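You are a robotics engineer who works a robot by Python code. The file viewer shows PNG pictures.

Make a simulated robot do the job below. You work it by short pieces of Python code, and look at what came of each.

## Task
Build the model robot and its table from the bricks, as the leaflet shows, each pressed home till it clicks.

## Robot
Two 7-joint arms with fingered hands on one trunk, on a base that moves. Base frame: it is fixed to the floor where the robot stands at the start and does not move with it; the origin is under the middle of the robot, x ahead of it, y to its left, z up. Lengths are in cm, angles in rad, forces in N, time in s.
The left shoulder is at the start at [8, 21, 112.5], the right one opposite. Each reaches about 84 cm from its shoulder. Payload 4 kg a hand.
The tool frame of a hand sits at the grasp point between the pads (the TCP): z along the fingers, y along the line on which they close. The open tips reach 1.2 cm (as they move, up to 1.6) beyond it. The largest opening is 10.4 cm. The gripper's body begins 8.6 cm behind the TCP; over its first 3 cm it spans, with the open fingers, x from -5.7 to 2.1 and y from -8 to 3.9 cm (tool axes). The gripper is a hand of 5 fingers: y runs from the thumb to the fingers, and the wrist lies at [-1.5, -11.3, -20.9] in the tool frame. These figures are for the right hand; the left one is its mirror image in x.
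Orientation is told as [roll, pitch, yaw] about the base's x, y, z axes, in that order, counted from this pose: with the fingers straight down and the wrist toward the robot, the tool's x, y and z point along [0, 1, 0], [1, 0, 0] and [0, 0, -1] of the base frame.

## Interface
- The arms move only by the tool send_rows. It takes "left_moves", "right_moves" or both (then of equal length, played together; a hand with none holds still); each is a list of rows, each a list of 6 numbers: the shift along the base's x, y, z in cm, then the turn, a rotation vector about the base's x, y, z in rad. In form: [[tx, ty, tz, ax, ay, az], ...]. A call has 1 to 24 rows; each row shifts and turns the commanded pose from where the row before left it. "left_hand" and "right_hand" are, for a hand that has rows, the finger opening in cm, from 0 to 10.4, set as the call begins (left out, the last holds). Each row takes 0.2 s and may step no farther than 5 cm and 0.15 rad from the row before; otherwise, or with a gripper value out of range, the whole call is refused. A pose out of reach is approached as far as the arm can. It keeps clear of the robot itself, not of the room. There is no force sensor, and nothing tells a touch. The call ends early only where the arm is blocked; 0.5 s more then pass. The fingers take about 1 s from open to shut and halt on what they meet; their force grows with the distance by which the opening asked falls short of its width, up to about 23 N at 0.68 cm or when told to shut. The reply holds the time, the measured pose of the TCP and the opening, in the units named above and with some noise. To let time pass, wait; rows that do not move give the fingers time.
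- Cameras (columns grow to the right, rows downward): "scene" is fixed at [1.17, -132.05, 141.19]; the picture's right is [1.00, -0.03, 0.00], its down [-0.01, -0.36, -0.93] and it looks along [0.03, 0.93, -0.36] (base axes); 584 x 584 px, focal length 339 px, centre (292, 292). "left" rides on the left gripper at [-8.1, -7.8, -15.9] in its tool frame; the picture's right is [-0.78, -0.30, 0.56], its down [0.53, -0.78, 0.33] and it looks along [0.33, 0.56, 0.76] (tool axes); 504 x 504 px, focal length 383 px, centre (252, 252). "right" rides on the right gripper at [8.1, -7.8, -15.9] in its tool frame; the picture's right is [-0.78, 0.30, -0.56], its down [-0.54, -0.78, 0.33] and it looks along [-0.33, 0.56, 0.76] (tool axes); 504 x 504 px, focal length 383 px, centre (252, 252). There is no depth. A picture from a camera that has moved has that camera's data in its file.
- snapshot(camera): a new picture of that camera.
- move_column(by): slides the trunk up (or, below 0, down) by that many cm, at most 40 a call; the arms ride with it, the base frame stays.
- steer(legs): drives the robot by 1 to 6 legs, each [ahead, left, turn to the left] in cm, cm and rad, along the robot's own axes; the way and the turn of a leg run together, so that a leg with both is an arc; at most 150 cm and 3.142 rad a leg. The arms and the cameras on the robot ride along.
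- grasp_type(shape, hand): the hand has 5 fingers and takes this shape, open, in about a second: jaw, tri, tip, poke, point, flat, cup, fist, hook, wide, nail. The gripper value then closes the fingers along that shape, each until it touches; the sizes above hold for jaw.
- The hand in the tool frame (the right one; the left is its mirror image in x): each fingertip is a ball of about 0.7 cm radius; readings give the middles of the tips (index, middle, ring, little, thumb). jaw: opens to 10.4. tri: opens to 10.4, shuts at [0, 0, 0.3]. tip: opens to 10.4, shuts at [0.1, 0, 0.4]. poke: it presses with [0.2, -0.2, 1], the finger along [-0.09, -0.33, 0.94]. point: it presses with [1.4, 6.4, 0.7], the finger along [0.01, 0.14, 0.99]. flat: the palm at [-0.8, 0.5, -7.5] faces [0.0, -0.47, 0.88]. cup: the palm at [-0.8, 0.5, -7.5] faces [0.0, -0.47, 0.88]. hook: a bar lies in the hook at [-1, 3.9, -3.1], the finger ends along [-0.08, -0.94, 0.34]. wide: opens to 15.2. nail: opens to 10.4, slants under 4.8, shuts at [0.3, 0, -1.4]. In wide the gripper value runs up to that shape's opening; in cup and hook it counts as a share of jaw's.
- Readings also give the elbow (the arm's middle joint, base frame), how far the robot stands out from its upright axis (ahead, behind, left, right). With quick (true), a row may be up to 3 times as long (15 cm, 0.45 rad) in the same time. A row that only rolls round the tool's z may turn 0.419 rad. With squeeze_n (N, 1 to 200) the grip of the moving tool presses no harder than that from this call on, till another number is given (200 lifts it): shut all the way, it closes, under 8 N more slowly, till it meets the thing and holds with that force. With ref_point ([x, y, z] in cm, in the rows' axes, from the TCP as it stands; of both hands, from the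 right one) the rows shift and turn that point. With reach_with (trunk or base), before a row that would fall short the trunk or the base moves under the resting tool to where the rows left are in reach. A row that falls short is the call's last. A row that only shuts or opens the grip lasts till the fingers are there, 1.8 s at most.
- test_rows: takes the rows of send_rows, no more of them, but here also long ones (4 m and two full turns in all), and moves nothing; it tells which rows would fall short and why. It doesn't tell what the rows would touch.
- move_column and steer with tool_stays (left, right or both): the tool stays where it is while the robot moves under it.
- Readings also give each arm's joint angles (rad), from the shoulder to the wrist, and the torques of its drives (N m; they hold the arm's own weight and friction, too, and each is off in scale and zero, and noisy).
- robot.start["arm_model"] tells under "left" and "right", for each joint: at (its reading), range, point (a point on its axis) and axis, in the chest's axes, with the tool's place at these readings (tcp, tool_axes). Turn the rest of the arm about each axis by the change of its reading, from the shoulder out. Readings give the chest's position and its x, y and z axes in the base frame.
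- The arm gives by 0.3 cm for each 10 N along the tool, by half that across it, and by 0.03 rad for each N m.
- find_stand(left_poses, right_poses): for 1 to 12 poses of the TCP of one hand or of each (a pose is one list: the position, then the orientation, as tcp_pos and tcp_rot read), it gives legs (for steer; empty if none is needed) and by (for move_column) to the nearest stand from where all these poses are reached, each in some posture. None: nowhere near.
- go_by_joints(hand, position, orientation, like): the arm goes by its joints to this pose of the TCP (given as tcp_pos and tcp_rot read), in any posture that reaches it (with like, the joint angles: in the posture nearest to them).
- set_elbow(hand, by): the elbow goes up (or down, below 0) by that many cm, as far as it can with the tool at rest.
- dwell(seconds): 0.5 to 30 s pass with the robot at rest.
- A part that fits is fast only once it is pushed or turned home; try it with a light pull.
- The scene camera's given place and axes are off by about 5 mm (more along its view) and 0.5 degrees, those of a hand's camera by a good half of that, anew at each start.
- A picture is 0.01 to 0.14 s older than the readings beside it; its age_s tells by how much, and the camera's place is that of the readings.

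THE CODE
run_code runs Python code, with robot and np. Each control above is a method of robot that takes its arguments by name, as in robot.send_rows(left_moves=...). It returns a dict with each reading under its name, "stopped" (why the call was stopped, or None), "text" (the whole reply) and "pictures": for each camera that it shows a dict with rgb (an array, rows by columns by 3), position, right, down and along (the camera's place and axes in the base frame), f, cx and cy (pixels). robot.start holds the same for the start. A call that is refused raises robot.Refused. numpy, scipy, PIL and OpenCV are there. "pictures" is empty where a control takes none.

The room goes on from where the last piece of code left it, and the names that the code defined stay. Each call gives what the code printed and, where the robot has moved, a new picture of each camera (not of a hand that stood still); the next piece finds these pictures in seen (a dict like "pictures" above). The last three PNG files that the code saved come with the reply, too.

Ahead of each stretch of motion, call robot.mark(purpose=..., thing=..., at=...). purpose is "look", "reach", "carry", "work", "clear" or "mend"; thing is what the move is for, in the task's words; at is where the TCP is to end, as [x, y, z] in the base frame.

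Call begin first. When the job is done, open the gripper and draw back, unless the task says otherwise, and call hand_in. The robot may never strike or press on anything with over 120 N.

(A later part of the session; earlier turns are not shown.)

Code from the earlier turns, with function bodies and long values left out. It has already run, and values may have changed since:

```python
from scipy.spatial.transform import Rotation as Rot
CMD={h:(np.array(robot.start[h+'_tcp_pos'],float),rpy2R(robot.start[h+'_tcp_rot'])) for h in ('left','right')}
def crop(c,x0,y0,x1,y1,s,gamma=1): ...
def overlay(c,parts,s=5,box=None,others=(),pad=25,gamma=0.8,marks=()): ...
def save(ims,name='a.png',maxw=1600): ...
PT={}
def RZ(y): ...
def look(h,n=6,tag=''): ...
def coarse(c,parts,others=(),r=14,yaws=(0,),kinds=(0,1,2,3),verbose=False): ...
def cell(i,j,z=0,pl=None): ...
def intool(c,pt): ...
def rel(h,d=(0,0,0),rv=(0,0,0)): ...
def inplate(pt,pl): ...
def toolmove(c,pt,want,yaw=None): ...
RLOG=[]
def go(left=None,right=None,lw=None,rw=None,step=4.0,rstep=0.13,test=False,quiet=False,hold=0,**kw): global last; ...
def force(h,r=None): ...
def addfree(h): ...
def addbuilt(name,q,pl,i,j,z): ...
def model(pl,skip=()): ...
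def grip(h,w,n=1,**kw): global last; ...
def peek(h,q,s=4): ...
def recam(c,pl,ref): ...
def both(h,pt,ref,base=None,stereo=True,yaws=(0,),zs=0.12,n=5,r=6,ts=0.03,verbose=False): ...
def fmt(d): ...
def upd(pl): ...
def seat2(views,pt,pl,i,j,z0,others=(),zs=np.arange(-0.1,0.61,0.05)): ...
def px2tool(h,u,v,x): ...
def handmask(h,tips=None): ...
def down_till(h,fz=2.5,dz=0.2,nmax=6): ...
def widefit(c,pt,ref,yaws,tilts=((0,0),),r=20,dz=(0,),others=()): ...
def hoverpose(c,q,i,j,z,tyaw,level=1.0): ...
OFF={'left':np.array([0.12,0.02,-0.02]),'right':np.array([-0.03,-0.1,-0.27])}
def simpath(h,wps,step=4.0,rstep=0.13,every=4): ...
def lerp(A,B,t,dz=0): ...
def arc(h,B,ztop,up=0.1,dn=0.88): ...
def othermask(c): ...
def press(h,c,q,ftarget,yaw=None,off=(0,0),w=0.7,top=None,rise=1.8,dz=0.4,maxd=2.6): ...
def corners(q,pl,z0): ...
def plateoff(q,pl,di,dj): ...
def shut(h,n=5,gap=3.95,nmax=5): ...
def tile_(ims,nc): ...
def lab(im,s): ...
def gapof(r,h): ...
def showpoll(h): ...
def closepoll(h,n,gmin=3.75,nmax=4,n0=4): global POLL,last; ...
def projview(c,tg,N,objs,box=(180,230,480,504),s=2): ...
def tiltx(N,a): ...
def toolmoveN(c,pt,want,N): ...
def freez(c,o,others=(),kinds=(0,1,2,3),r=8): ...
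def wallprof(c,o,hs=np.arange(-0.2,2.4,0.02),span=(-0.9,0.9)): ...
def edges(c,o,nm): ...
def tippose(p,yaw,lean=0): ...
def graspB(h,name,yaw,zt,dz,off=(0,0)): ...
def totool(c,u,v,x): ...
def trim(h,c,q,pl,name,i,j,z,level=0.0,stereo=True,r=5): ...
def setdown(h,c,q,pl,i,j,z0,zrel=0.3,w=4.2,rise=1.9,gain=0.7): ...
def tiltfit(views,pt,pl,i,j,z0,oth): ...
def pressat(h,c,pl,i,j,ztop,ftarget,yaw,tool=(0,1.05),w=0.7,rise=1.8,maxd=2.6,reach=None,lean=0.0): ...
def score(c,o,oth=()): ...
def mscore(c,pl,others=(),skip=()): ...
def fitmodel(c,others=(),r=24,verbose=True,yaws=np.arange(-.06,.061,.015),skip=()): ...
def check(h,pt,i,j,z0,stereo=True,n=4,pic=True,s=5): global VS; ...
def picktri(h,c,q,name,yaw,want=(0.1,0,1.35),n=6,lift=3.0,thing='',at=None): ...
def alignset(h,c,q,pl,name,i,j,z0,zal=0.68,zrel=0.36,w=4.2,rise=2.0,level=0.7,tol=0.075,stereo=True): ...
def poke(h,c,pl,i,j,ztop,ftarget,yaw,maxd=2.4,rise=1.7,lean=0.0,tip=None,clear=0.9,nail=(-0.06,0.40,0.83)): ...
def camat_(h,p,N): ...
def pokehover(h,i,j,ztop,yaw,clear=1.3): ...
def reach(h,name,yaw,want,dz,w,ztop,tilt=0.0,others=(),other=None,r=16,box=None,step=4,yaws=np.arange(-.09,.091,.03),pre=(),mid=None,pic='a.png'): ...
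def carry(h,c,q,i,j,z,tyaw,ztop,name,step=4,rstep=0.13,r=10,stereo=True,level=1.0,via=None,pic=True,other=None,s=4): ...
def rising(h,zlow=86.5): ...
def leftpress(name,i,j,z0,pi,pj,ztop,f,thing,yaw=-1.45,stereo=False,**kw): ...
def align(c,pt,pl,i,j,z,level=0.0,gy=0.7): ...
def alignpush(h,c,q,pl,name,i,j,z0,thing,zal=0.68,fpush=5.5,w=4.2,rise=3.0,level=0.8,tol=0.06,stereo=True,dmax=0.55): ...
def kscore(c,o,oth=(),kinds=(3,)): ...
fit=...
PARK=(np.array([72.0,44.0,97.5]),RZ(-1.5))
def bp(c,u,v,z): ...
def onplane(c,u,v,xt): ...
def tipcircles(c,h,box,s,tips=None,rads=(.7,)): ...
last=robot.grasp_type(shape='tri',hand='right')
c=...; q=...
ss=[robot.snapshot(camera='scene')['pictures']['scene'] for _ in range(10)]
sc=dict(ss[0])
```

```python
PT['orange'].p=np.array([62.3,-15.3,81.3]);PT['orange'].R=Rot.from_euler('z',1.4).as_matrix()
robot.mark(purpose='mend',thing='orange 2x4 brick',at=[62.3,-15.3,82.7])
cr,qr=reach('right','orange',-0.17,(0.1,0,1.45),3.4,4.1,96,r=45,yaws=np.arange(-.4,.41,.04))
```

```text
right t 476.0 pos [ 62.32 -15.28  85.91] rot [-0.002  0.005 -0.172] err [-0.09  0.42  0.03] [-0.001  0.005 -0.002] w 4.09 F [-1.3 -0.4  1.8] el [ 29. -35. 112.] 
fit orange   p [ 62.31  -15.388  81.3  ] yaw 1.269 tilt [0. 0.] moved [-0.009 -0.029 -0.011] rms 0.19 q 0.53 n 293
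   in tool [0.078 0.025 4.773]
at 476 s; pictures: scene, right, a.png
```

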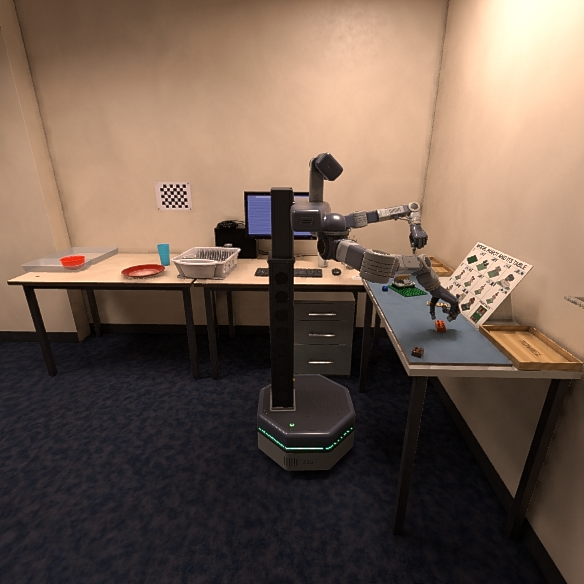

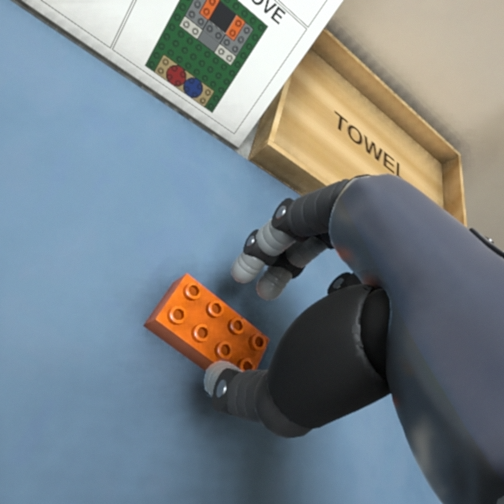

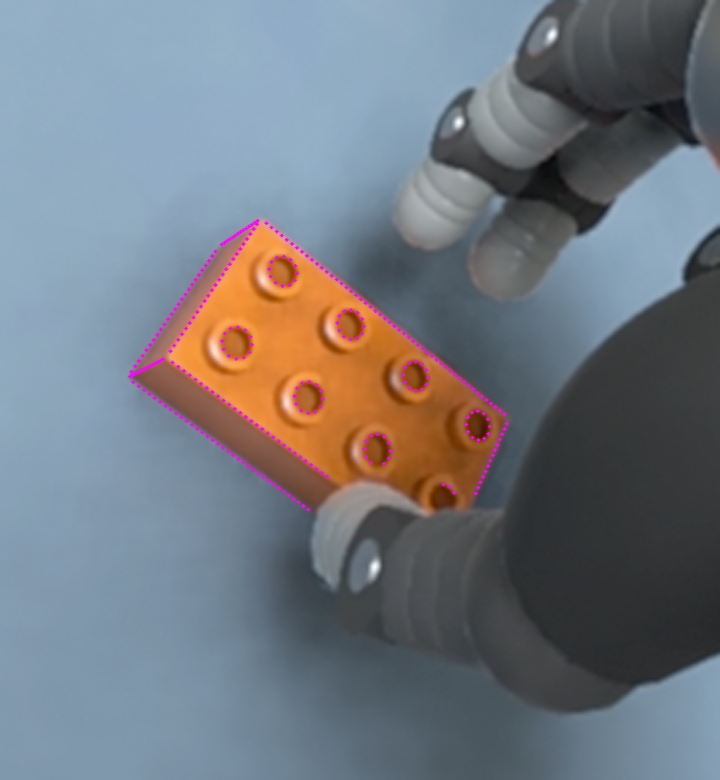

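```python
h='right';yw=qr.yaw-np.pi/2;want=(0.05,-0.08,1.42)
W=toolmove(cr,qr,want,yw);addfree(h)
go(right=[(W[0]+[0,0,1.9],W[1]),W],step=0.9)
grip(h,2.45,squeeze_n=200)
robot.mark(purpose='carry',thing='orange 2x4 brick (head)',at=[float(v) for v in cell(3.5,7.5,10.88+1.4)])
go(right=[rel(h,(0,0.2,1.6))],step=0.8);print(np.array(last['right_fingertips'])[[0,1,4]].tolist())
c=look(h,3);q=widefit(c,PT['orange'],(np.array([0.05,-0.15,1.55]),RZ(yw).T@PT['orange'].R),yaws=(-0.1,-0.05,0,0.05,0.1),dz=(0,1.3),r=14)
save([overlay(c,[q],4,(140,220,320,420),gamma=.8)],'a.png',2000)
```

```text
right t 477.4 pos [ 62.48 -15.33  82.83] rot [ 0.     0.001 -0.301] err [-0.01  0.38  0.3 ] [-0.002  0.007 -0.002] w 4.09 F [-0.8  0.1  1.7] el [ 31. -35. 110.] 
right t 478.7 pos [ 62.55 -15.48  82.78] rot [ 0.     0.001 -0.301] err [0.06 0.23 0.25] [-0.002  0.007 -0.002] w 2.77 F [0.1 0.1 0.1] el [ 31. -35. 110.] 
   tips [[0.77, 2.06, 0.29], [-0.95, 1.97, 0.2], [0.0, -2.15, 0.25]]
right t 479.8 pos [ 62.52 -15.14  84.27] rot [ 0.     0.001 -0.301] err [0.03 0.37 0.14] [-0.002  0.007 -0.002] w 2.77 F [ 1.2  0.  -1.7] el [ 31. -35. 111.] 
[[1.01, 2.01, 0.44], [-0.89, 2.03, 0.37], [0.01, -2.11, 0.29]]
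  score 0.49 in tool [ 0.057 -0.153  1.614] yaw 1.267 tilt [ 0.011 -0.   ] z 82.85
  score 0.38 in tool [-0.157  0.343  2.425] yaw 1.289 tilt [-0.045  0.007] z 82.04
at 480 s; pictures: scene, right, a.png
```

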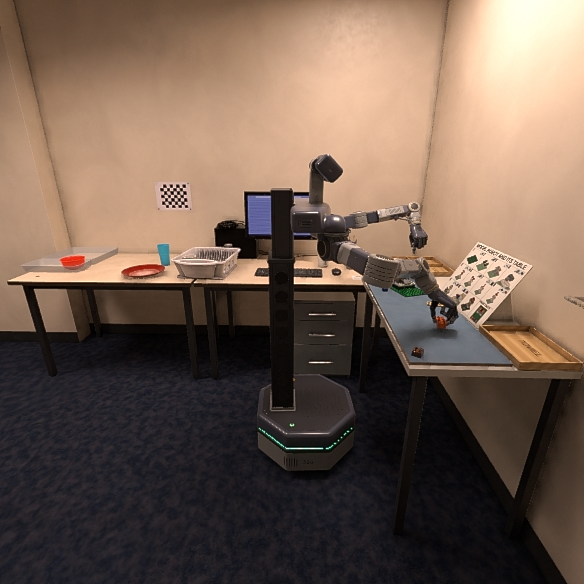

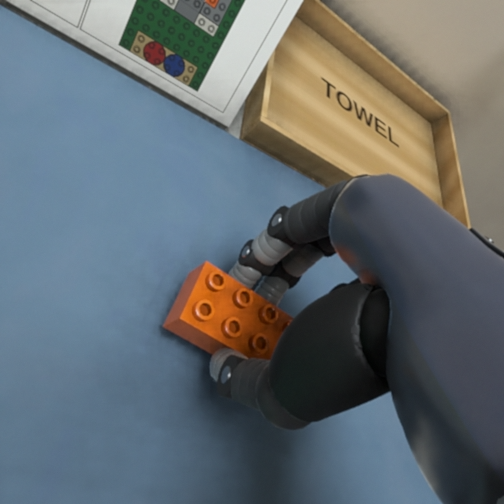

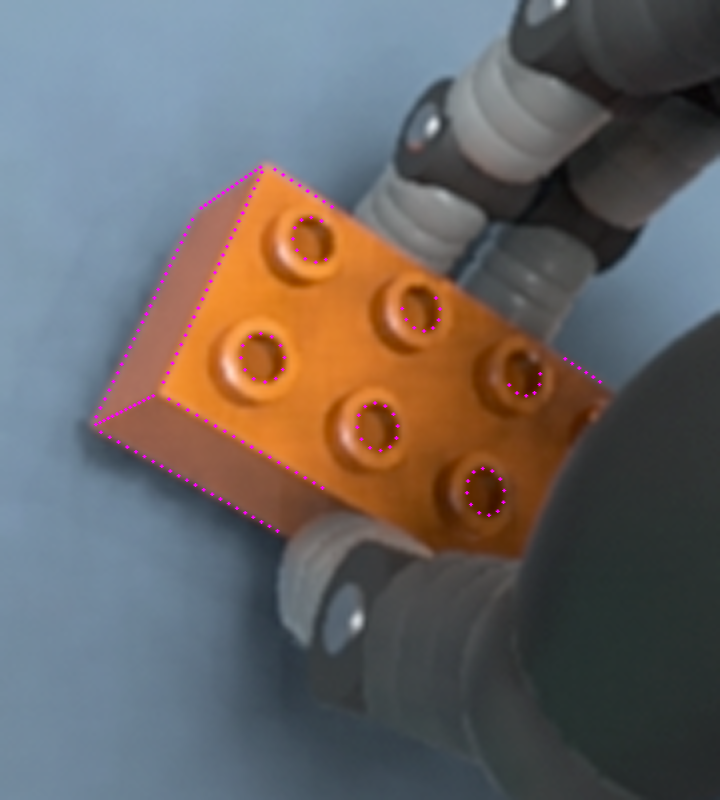

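```python
ref=intool(c,q);c_prev=c
go(right=[rel(h,(0,6,0.4),(0,0,0.25))],step=1.5);print(np.array(last['right_fingertips'])[[0,1,4]].tolist())
c=look(h,3);q=widefit(c,PT['orange'],ref,yaws=(-0.05,0,0.05),dz=(0,0.5),r=14)
save([crop(c_prev,140,220,320,420,4,.8),overlay(c,[q],4,(140,220,320,420),gamma=.8)],'a.png',2000)
```

```text
right t 481.3 pos [62.56 -9.36 84.76] rot [ 0.004 -0.001 -0.049] err [0.07 0.15 0.23] [ 0.     0.004 -0.   ] w 2.63 F [ 0.4 -0.  -0.2] el [ 33. -34. 112.] 
[[0.82, 2.02, 0.36], [-0.89, 2.03, 0.37], [0.01, -2.11, 0.29]]
  score 0.51 in tool [ 0.069 -0.157  1.639] yaw 1.519 tilt [ 0.012 -0.019] z 83.27
  score 0.50 in tool [ 0.054 -0.123  1.705] yaw 1.520 tilt [ 0.01  -0.021] z 83.21
at 481 s; pictures: scene, right, a.png
```

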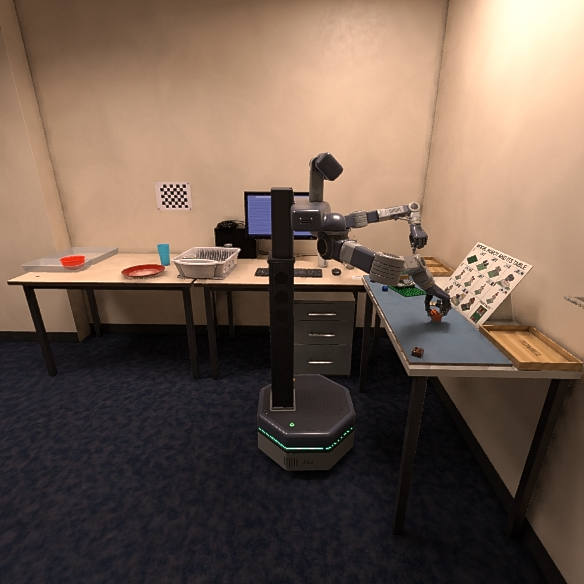

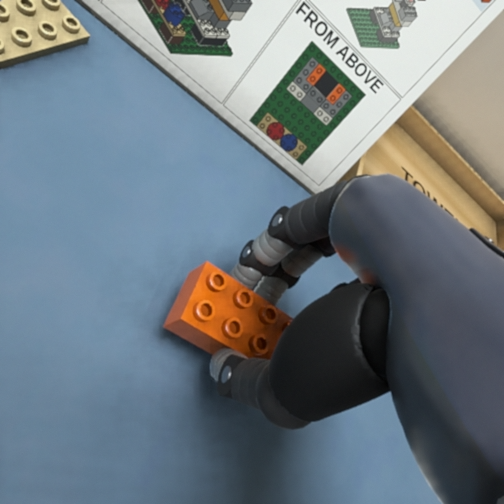

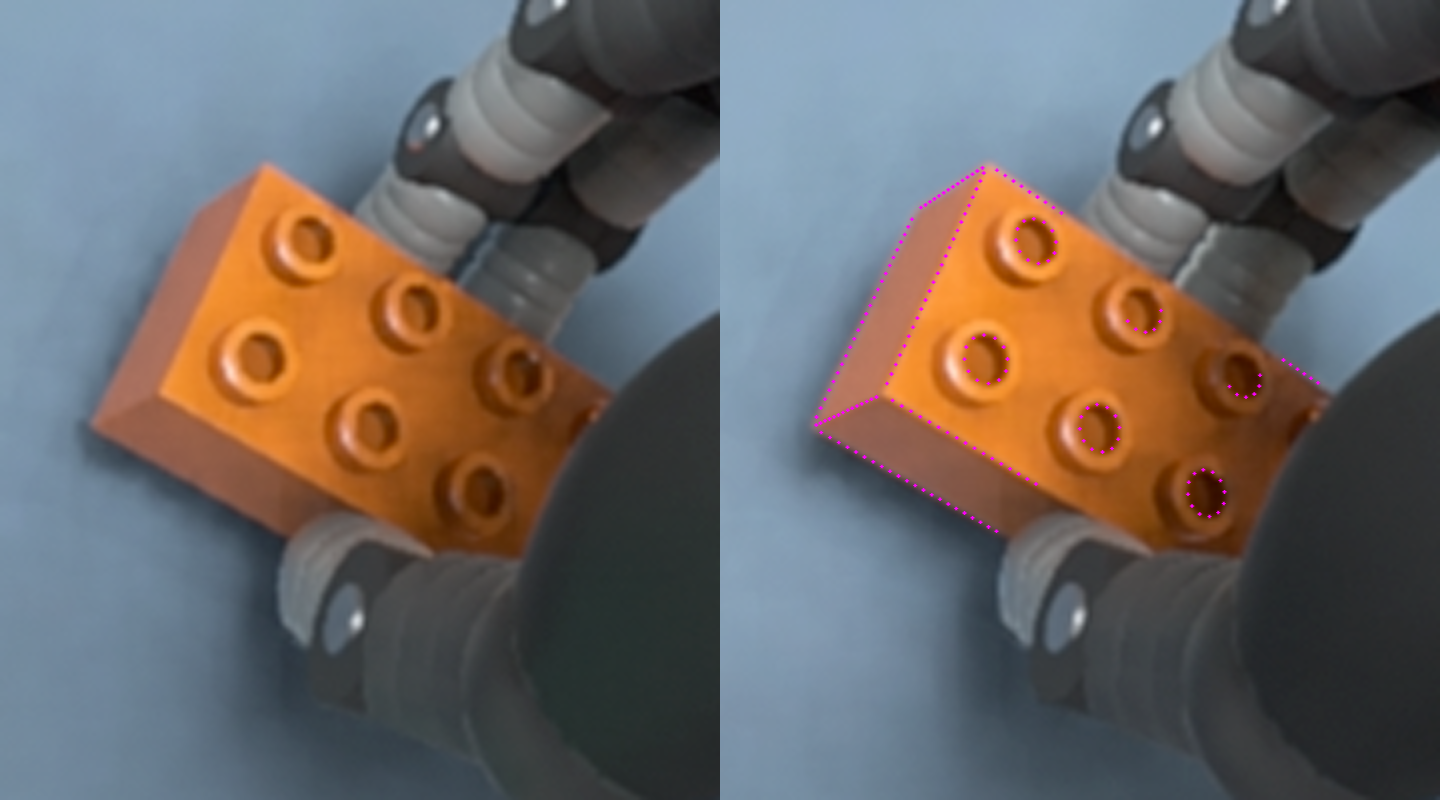

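```python
c,q,pl,k=carry('right',c,q,3.5,7.5,12.15,1.86,97,'orange',via=rising('right'),level=0.8,s=4)
```

```text
right t 486.4 pos [63.03 32.16 95.49] rot [-0.013 -0.007  1.856] err [0.07 0.2  0.14] [-0.003 -0.002 -0.006] w 2.59 F [ 0.2 -0.2  0.1] el [ 50.  -3. 112.] 
   tips [[0.82, 2.02, 0.36], [-0.89, 2.03, 0.37], [0.01, -2.11, 0.29]]
fit orange   p [62.839 31.806 93.881] yaw -2.860 tilt [0.011 0.006] moved [ 0.04   0.055 -0.049 -0.001  0.011 -0.005] rms 0.28 q 0.29 n 199
   mono   i 3.410 j 7.288 z 12.071 yaw -0.010 tilt [ 0.002 -0.014] in tool [ 0.257 -0.341  1.683]
fit orange   p [62.818 31.845 93.81 ] yaw -2.855 tilt [0.022 0.004] moved [ 0.     0.036 -0.072  0.002  0.011  0.005] rms 0.29 q 0.23 n 320
   stereo i 3.404 j 7.315 z 11.999 yaw -0.004 tilt [-0.002 -0.024] in tool [ 0.267 -0.299  1.755]
at 486 s; pictures: scene, right, a.png
```

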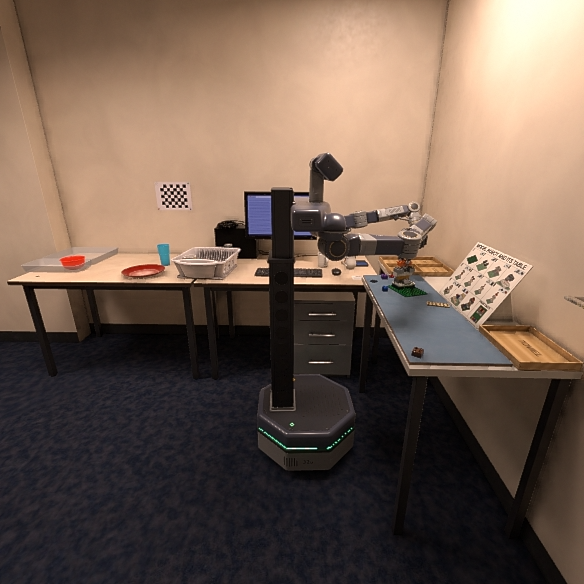

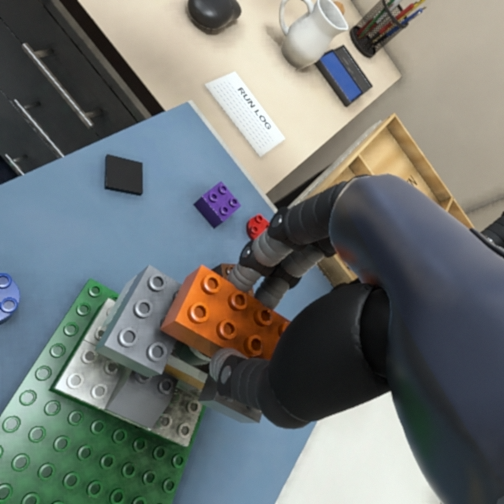

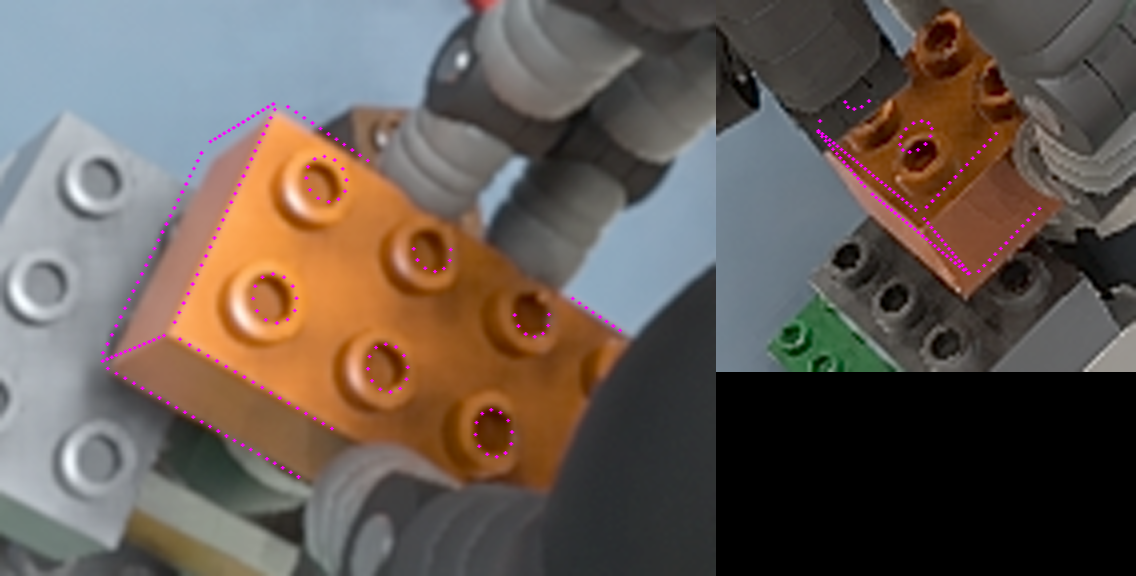

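```python
ref=(np.array([0.07,-0.15,1.64]),intool(c,q)[1])
q=widefit(c,PT['orange'],ref,yaws=(-0.05,0,0.05),dz=(0.2,0.4,0.6,0.8),r=10,others=model(pl))
c,q,pl,k=both('right',PT['orange'],intool(c,q),zs=0.3,ts=0.08,r=4);upd(pl)
save([overlay(v,[q],5,others=model(pl),gamma=.7) for v in (c,k)],'a.png',2000)
```

```text
score 0.52 in tool [-0.041 -0.166  2.107] yaw -2.867 tilt [-0.05  -0.002] z 93.46
  score 0.52 in tool [-0.047 -0.153  2.13 ] yaw -2.867 tilt [-0.049 -0.003] z 93.44
  score 0.52 in tool [-0.035 -0.179  2.085] yaw -2.868 tilt [-0.05  -0.001] z 93.49
fit orange   p [63.081 32.067 93.457] yaw -2.867 tilt [-0.05  -0.002] moved [ 0.001  0.003 -0.006 -0.     0.     0.   ] rms 0.19 q 0.51 n 200
   mono   i 3.602 j 7.401 z 11.646 yaw -0.017 tilt [0.012 0.047] in tool [-0.043 -0.163  2.113]
fit orange   p [63.059 32.041 93.494] yaw -2.864 tilt [-0.045  0.001] moved [-0.014 -0.019  0.037 -0.004  0.004  0.003] rms 0.21 q 0.46 n 333
   stereo i 3.584 j 7.389 z 11.683 yaw -0.014 tilt [0.014 0.042] in tool [-0.015 -0.182  2.076]
at 486 s; pictures: a.png
```

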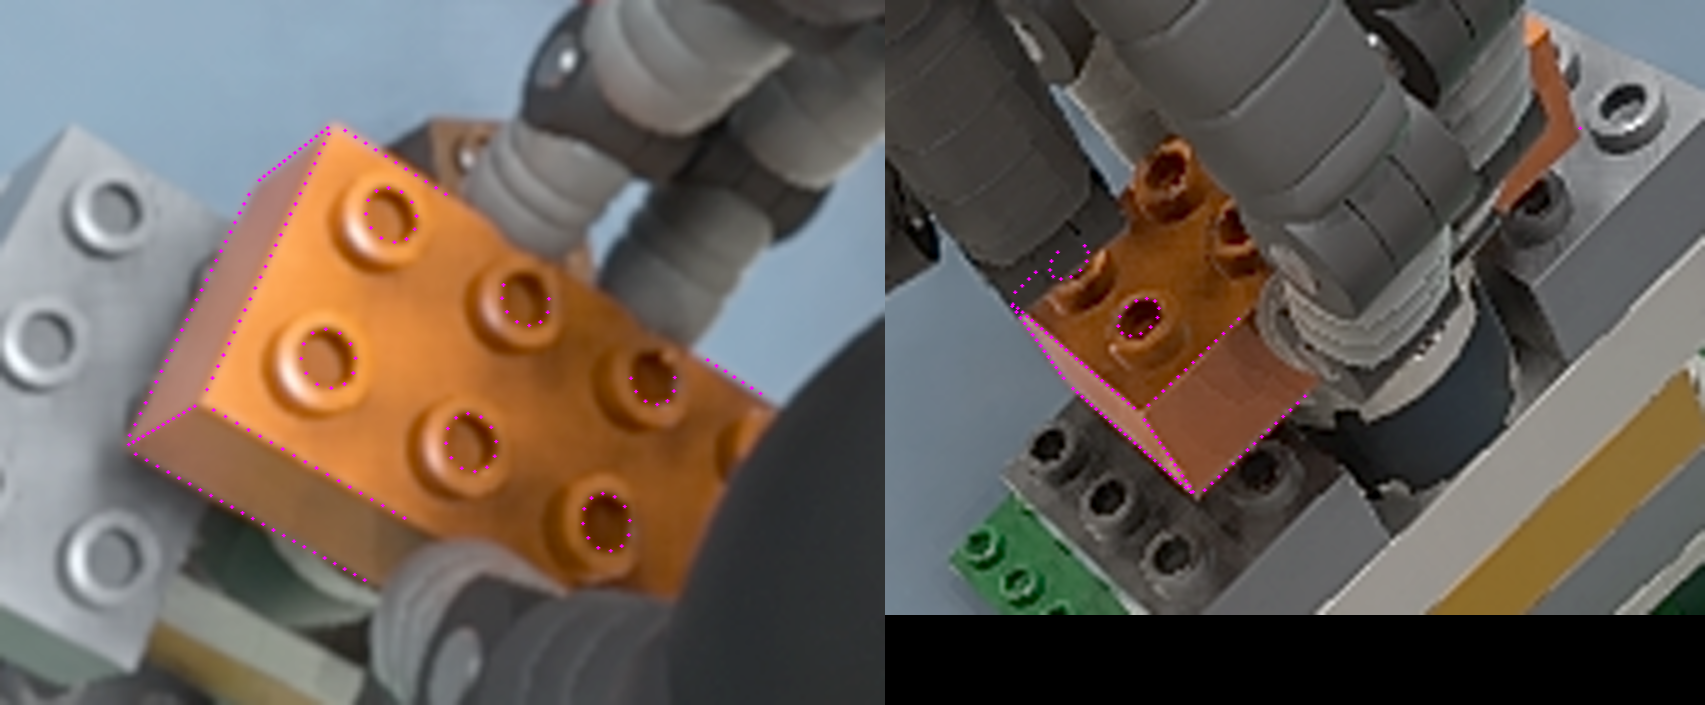

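```python
ref=intool(c,q);go(right=[align(c,q,pl,3.5,7.5,10.88+0.62,0.8,gy=1.0)],step=0.6)
c,q,pl,k=both('right',PT['orange'],ref,zs=0.3,ts=0.06,r=5);upd(pl)
save([overlay(v,[q],5,others=model(pl),gamma=.7) for v in (c,k)],'a.png',2000)
```

```text
right t 487.1 pos [62.79 32.51 95.37] rot [ 0.022 -0.02   1.877] err [-0.06  0.42  0.2 ] [-0.002  0.001  0.002] w 2.67 F [-0.4  0.2 -0.8] el [ 50.  -2. 112.] 
fit orange   p [62.819 32.238 93.146] yaw -2.835 tilt [0.013 0.008] moved [-0.017  0.026 -0.033 -0.009  0.02   0.012] rms 0.18 q 0.51 n 200
   mono   i 3.495 j 7.505 z 11.428 yaw 0.017 tilt [ 0.005 -0.016] in tool [ 0.016 -0.203  2.109]
fit orange   p [62.8   32.219 93.171] yaw -2.833 tilt [0.017 0.012] moved [-0.01  -0.013  0.025 -0.004  0.004  0.003] rms 0.21 q 0.47 n 332
   stereo i 3.481 j 7.496 z 11.453 yaw 0.019 tilt [ 0.008 -0.021] in tool [ 0.04  -0.216  2.085]
at 487 s; pictures: scene, a.png
```

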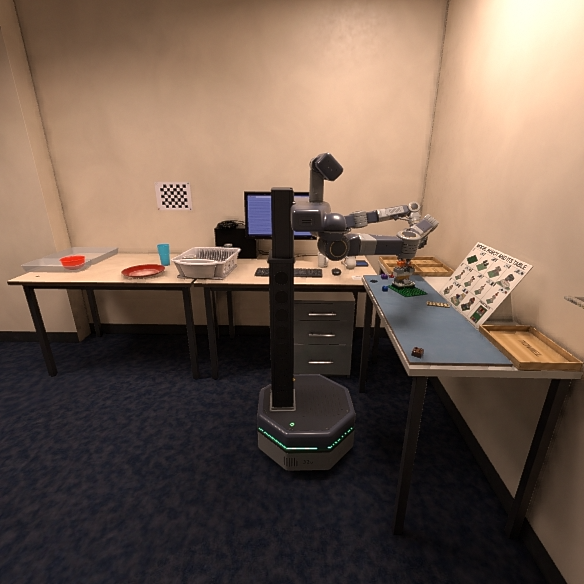

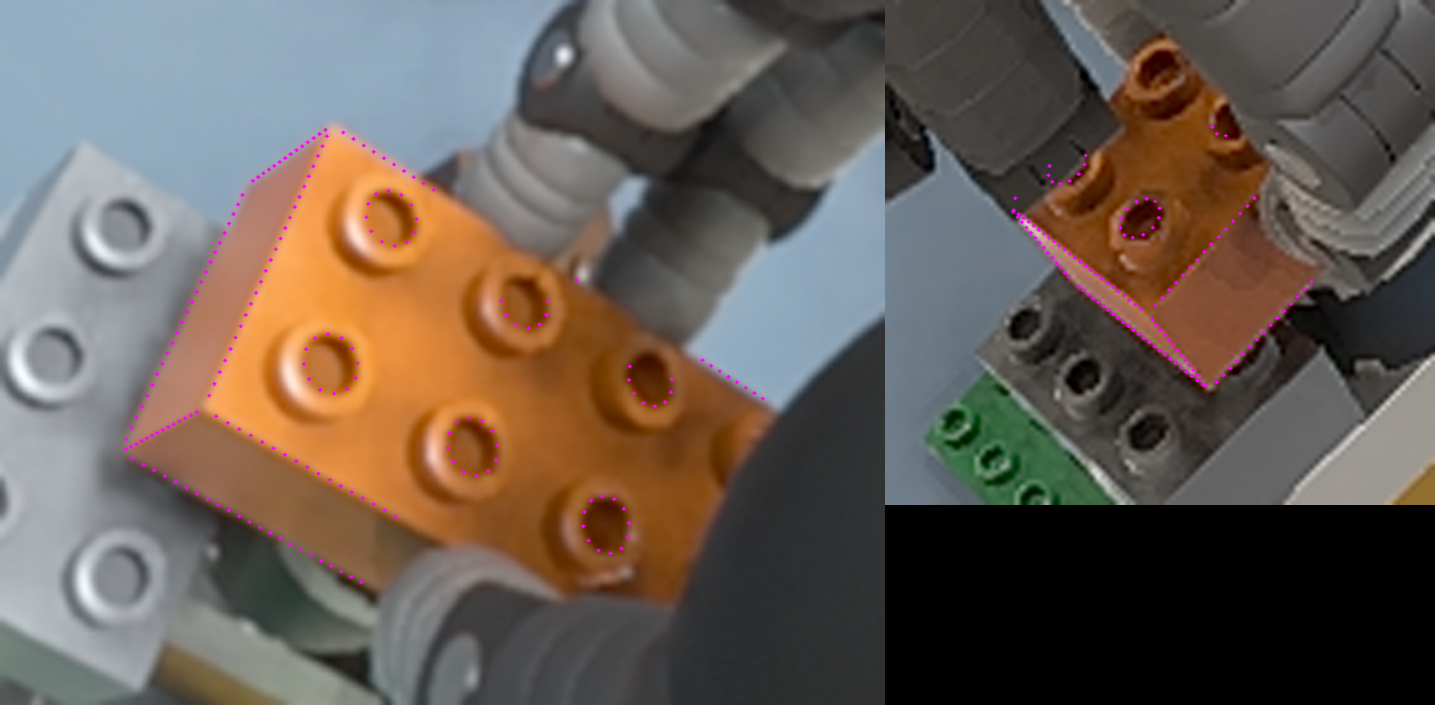

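```python
name='orange';i,j,z0=3.5,7.5,10.88;d=inplate(q,pl)
PT[name].R=q.R.copy();W=align(c,q,pl,d['i']+.5*(i-d['i']),d['j']+.5*(j-d['j']),z0+0.1,level=0.5,gy=0.6)
robot.mark(purpose='work',thing='orange 2x4 brick (head)',at=[float(v) for v in W[0]])
go(right=[W],step=0.3)
robot.mark(purpose='clear',thing='orange 2x4 brick (head)',at=[float(v) for v in CMD[h][0]+[0,0,2.4]])
go(right=[rel(h,(0,0,0.15))],rw=4.2,hold=1);go(right=[rel(h,(0,0,2.2))],step=1.2)
c,q,pl,z=check(h,PT[name],i,j,z0,stereo=True)
```

```text
right t 488.0 pos [62.86 32.41 94.93] rot [ 0.009 -0.023  1.861] err [0.01 0.32 0.23] [-0.001 -0.002 -0.003] w 2.74 F [ 0.6 -0.8  2.7] el [ 50.  -2. 112.] 
right t 488.9 pos [62.74 32.38 95.13] rot [ 0.007 -0.022  1.861] err [-0.11  0.29  0.28] [-0.002 -0.004 -0.003] w 3.84 F [-0.2  0.3  0.1] el [ 50.  -2. 112.] 
right t 489.8 pos [62.77 32.24 97.22] rot [ 0.007 -0.022  1.861] err [-0.08  0.15  0.17] [-0.002 -0.004 -0.003] w 4.23 F [ 0.   0.5 -0.8] el [ 50.  -2. 113.] 
   base(left) [64.32 27.69 81.28] yaw 1.861 score 0.46
   base(right) [64.37 27.59 81.27] yaw 1.863 score 0.35
fit orange   p [62.949 32.176 93.072] yaw -2.850 tilt [-0.004 -0.003] moved [-0.016  0.003 -0.037  0.002 -0.002 -0.   ] rms 0.24 q 0.46 n 485
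    i 3.494 j 7.506 z 11.203 yaw -0.000 tilt [-0.001  0.003] 
    corners {'i5.5 j8.5': 0.33, 'i5.5 j6.5': 0.33, 'i1.5 j8.5': 0.32, 'i1.5 j6.5': 0.31}
at 490 s; pictures: scene, right, a.png
```

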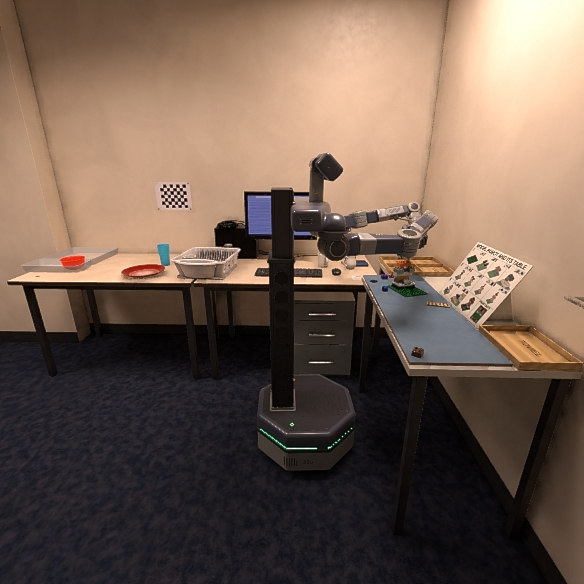

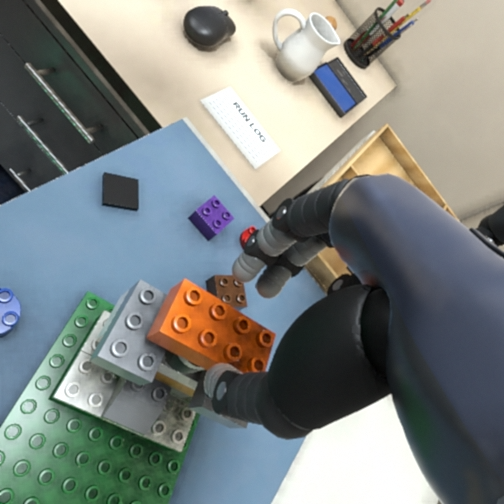

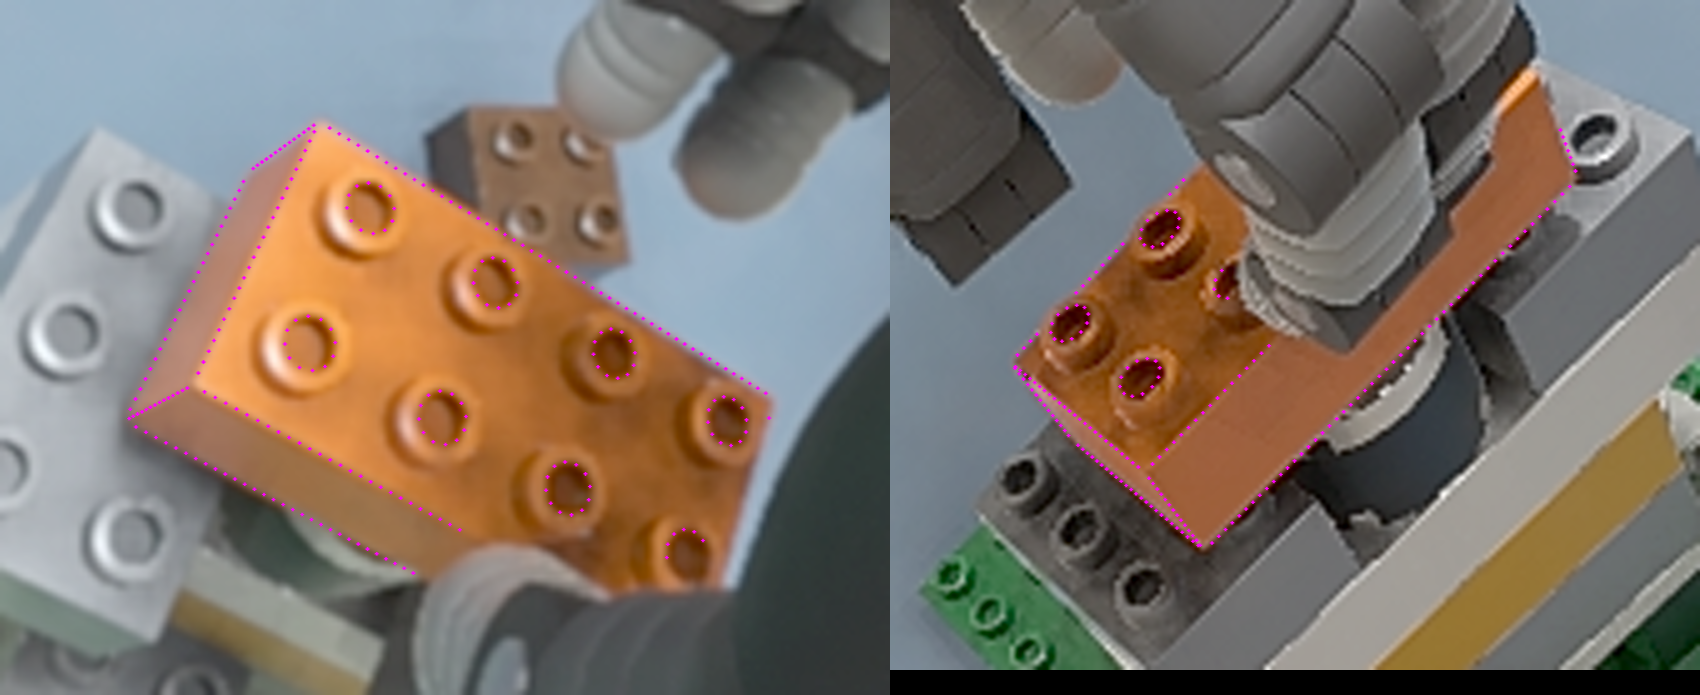

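```python
cr=look('right',6);pl=fitmodel(cr,[q]);qt=PT['tile'].copy();coarse(cr,qt,(),12,np.arange(-.1,.11,.025));fit(cr,qt,(),dof='xyw',rngs=(3,2,1.5,1.2,1.2));PT['tile']=qt.copy()
for nm in ('purple','blue'):
    o=PT[nm];print(nm,o.p)
yw=qt.yaw+np.pi;N_=tiltx(RZ(yw),-0.04);B=(qt.p-N_@np.array([0.22,-0.1,-0.63])+[0,0,4.8]+OFF['right'],N_);A=CMD['right']
m0=(A[0]+[-0.8,0.4,1.0],A[1]);m1=lerp(A,B,0.6);m1[0][2]=96.5;m2=lerp(A,B,0.95);m2[0][2]=90
go(right=[m0,m1,m2,B],test=True);simpath('right',[m0,m1,m2,B,(B[0]-[0,0,4.8],B[1])])
save([crop(cr,0,60,330,330,4,.8)],'a.png',2000)
for u,v in ((0,205),(100,157),(186,118),(230,170)): print(bp(cr,u,v,81.3).round(1))
```

```text
base(right) [64.37 27.59 81.27] yaw 1.863 score 0.35
fit tile     p [51.007 41.95  81.301] yaw -2.363 tilt [0. 0.] moved [ 0.084  0.012 -0.014] rms 0.19 q 0.50 n 162
purple [58.177 46.916 81.301]
blue [53.117 27.45  81.301]
12 every row is in reach
right fingertips at the last pose, as now bent (base frame): [[52.7, 44.5, 85.1], [53.9, 43.3, 85.1], [52.4, 39.5, 90.9], [53.1, 38.6, 91.5], [49.2, 39.9, 85.0]]
0 [-0.2   1.59 -1.32  0.71  1.95 -1.38 -0.98] margin 0.57 elbow [ 50.  -2. 113.]
4 [-0.12  1.63 -1.48  1.13  1.73 -1.02 -0.22] margin 0.53 elbow [ 50.  -5. 114.]
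8 [-0.27  1.72 -1.76  1.32  1.29 -0.89  0.81] margin 0.45 elbow [ 49.  -0. 117.]
12 [-0.42  1.57 -1.92  1.27  0.99 -0.88  1.24] margin 0.59 elbow [ 48.   4. 113.]
13 [-0.43  1.52 -1.95  1.24  0.95 -0.85  1.27] margin 0.61 elbow [ 48.   4. 112.]
[46.7 33.5 81.3]
[47.3 43.1 81.3]
[48.2 55.2 81.3]
[55.7 54.9 81.3]
at 490 s; pictures: scene, a.png
```

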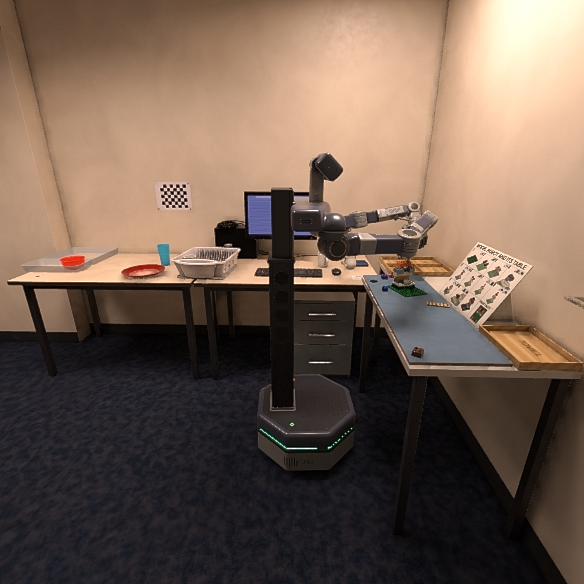

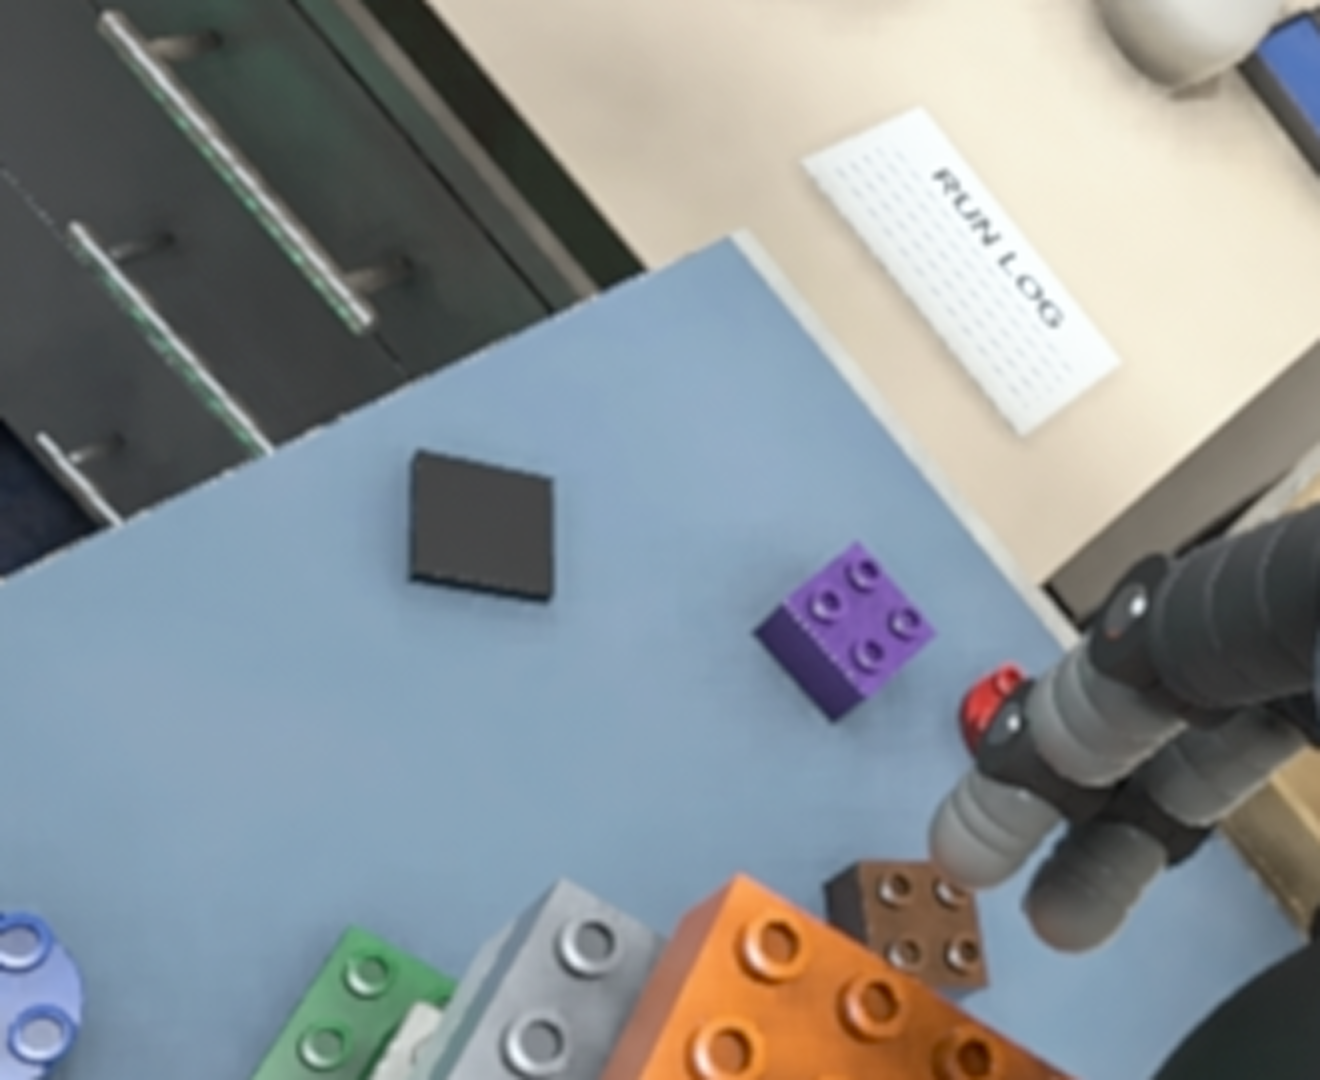

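```python
H=pokehover('left',3.5,7.5,12.8+0.33,-1.45);Lc=CMD['left']
robot.mark(purpose='reach',thing='black 2x2 tile',at=[float(v) for v in qt.p+[0,0,-0.63]])
go(right=[m0,m1,m2,B,B],left=[Lc,Lc,Lc,(H[0]+[3,3.5,1.0],H[1]),H],step=3.2)
c,q,pl,z=leftpress('orange',3.5,7.5,10.88,3.5,7.5,12.8+0.32,19,'orange 2x4 brick (head)')
```

```text
left t 493.5 pos [62.95 32.72 97.47] rot [-0.003  0.002 -1.454] err [-0.25  0.07  0.03] [ 0.002  0.003 -0.004] w 0.01 F [ 0.1 -0.1  0.4] el [ 38.  59. 111.] 
right t 493.5 pos [51.49 41.85 85.52] rot [ 0.001 -0.034  0.776] err [0.11 0.27 0.31] [-0.003  0.005 -0.003] w 4.23 F [0.4 0.5 0.3] el [ 48.   4. 115.] 
   base(left) [64.31 27.69 81.29] yaw 1.860 score 0.49
   tip [-0.2, 0.0, 0.3]
    (0.55, 95.93, [-0.3, 0.3, 8.4], [-0.32, -0.19, 0.22])
    (1.16, 95.56, [0.7, -1.0, 16.5], [-0.32, -0.19, 0.22])
    (1.35, 95.57, [-0.4, -0.7, 19.2], [-0.32, -0.19, 0.22])
left t 498.0 pos [63.17 32.64 97.43] rot [ 0.    -0.004 -1.447] err [-0.01  0.09  0.01] [-0.004  0.003 -0.001] w 0.01 F [-0.   0.1  0.7] el [ 38.  59. 112.] 
   base(left) [64.4  27.51 81.2 ] yaw 1.855 score 0.48
fit orange   p [63.079 32.039 92.674] yaw -2.859 tilt [-0.002 -0.006] moved [ 0.    -0.009 -0.036 -0.    -0.003 -0.002] rms 0.23 q 0.43 n 301
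    i 3.502 j 7.493 z 10.845 yaw -0.002 tilt [0.001 0.003] 
    corners {'i5.5 j8.5': -0.03, 'i5.5 j6.5': -0.02, 'i1.5 j8.5': -0.05, 'i1.5 j6.5': -0.04}
at 498 s; pictures: scene, right, left, a.png
```

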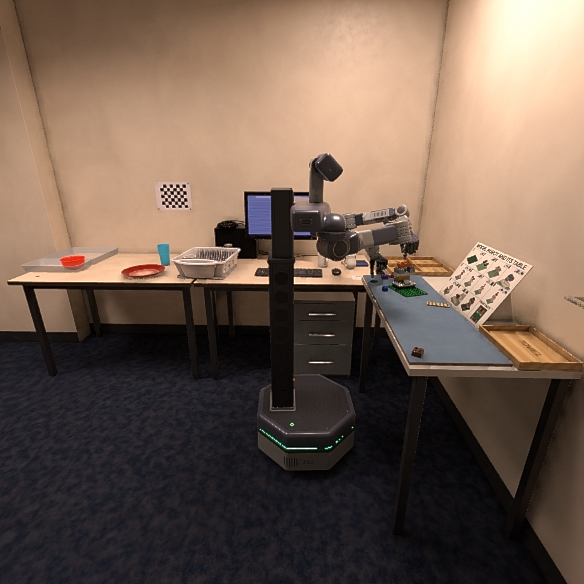

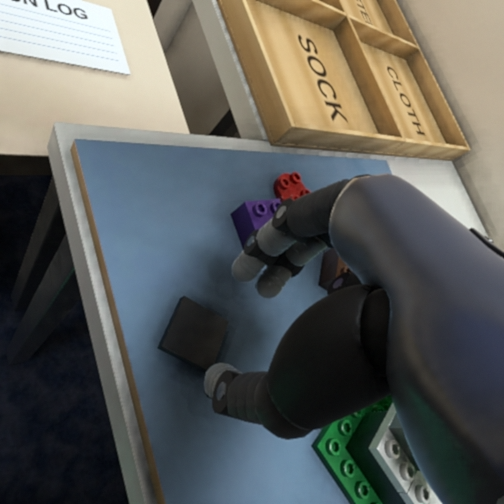

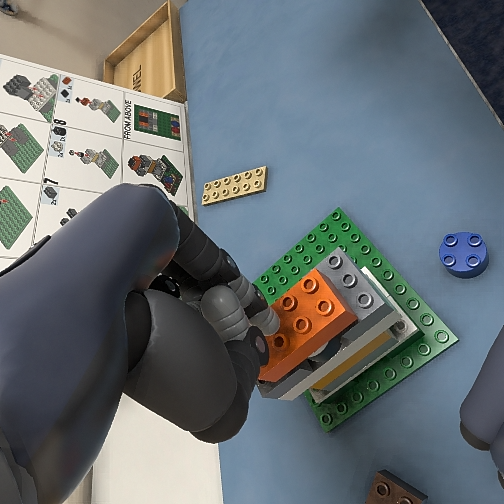

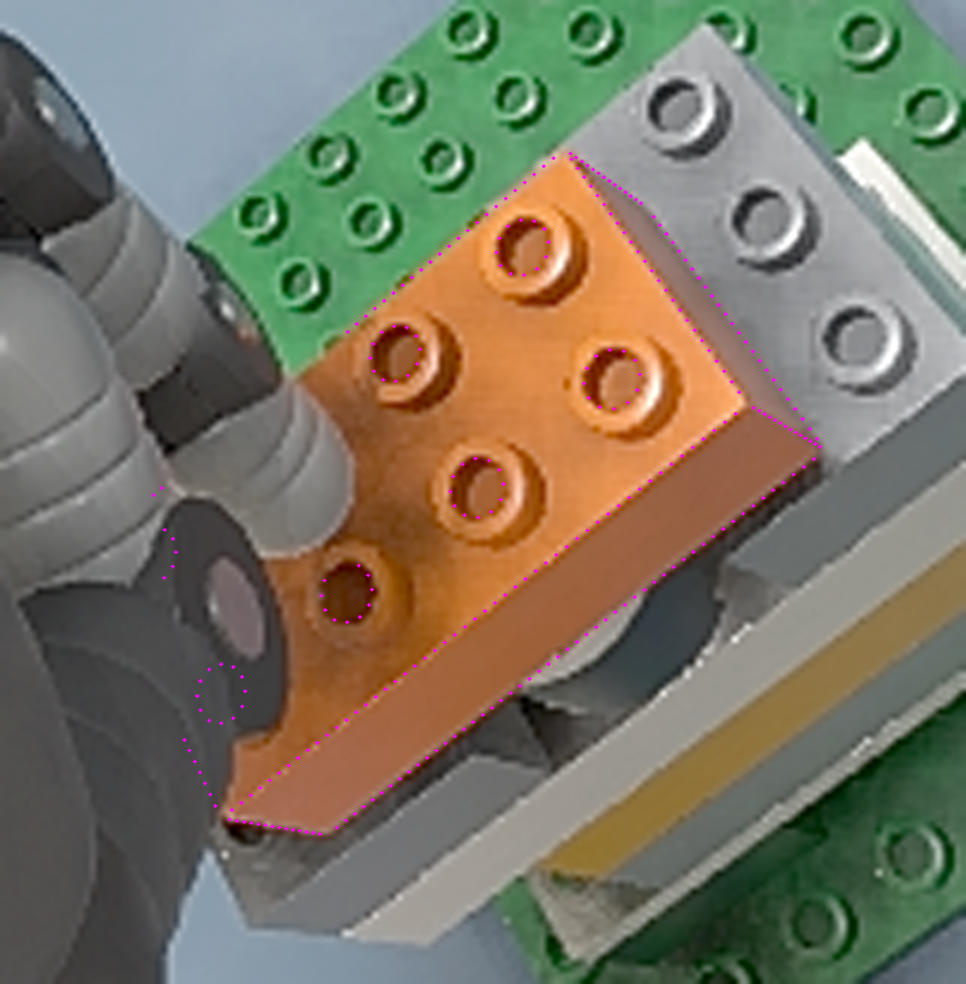

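```python
addbuilt('orange',q,pl,3.5,7.5,10.88);h='right'
cr=look('right',6);qt=PT['tile'].copy();coarse(cr,qt,(),12,np.arange(-.1,.11,.025));fit(cr,qt,(),dof='xyw',rngs=(3,2,1.5,1.2,1.2));PT['tile']=qt.copy();print(intool(cr,qt)[0])
last=robot.grasp_type(shape='nail',hand='right')
yw=qt.yaw+np.pi;N=tiltx(RZ(yw),-0.04);W=toolmoveN(cr,qt,(0.22,-0.1,-0.63),N)
go(right=[(W[0]+[0,0,3.0],W[1]),(W[0]+[0,0,1.3],W[1])],left=[lerp(CMD['left'],PARK,0.5,0.7),PARK],rw=4.0,step=2.0,hold=1,squeeze_n=200)
print(np.array(last['right_fingertips'])[[0,1,4]].tolist())
cr=look('right',6);coarse(cr,qt,(),8,np.arange(-.05,.051,.025));fit(cr,qt,(),dof='xyw',rngs=(2,1.5,1.2,1.2));print(intool(cr,qt))
save([overlay(cr,[qt],5,(170,230,350,440),gamma=.6)],'a.png',2000)
```

```text
fit tile     p [50.618 42.277 81.301] yaw -2.355 tilt [0. 0.] moved [-0.021  0.092  0.033] rms 0.25 q 0.28 n 151
[ 0.959 -0.419  4.213]
left t 501.2 pos [72.01 44.12 97.41] rot [-0.001 -0.007 -1.502] err [ 0.01  0.12 -0.09] [-0.007  0.001 -0.002] w 0.01 F [-0.2 -0.3  0. ] el [ 43.  55. 113.] 
right t 501.2 pos [50.69 42.33 81.76] rot [-0.003 -0.041  0.782] err [-0.06  0.3   0.1 ] [-0.     0.003 -0.008] w 4.01 F [-0.2 -0.9  0.5] el [ 48.   5. 113.] 
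[[0.16, 2.73, -1.43], [-0.85, -0.31, -4.71], [0.07, -2.79, -1.57]]
fit tile     p [50.462 42.255 81.301] yaw -2.358 tilt [0. 0.] moved [-0.057  0.052 -0.002] rms 0.23 q 0.28 n 129
(array([ 0.121, -0.156,  0.441]), array([[ 0.001, -1.   , -0.002],
       [-0.999, -0.001,  0.041],
       [-0.041,  0.002, -0.999]]))
at 501 s; pictures: scene, right, left, a.png
```

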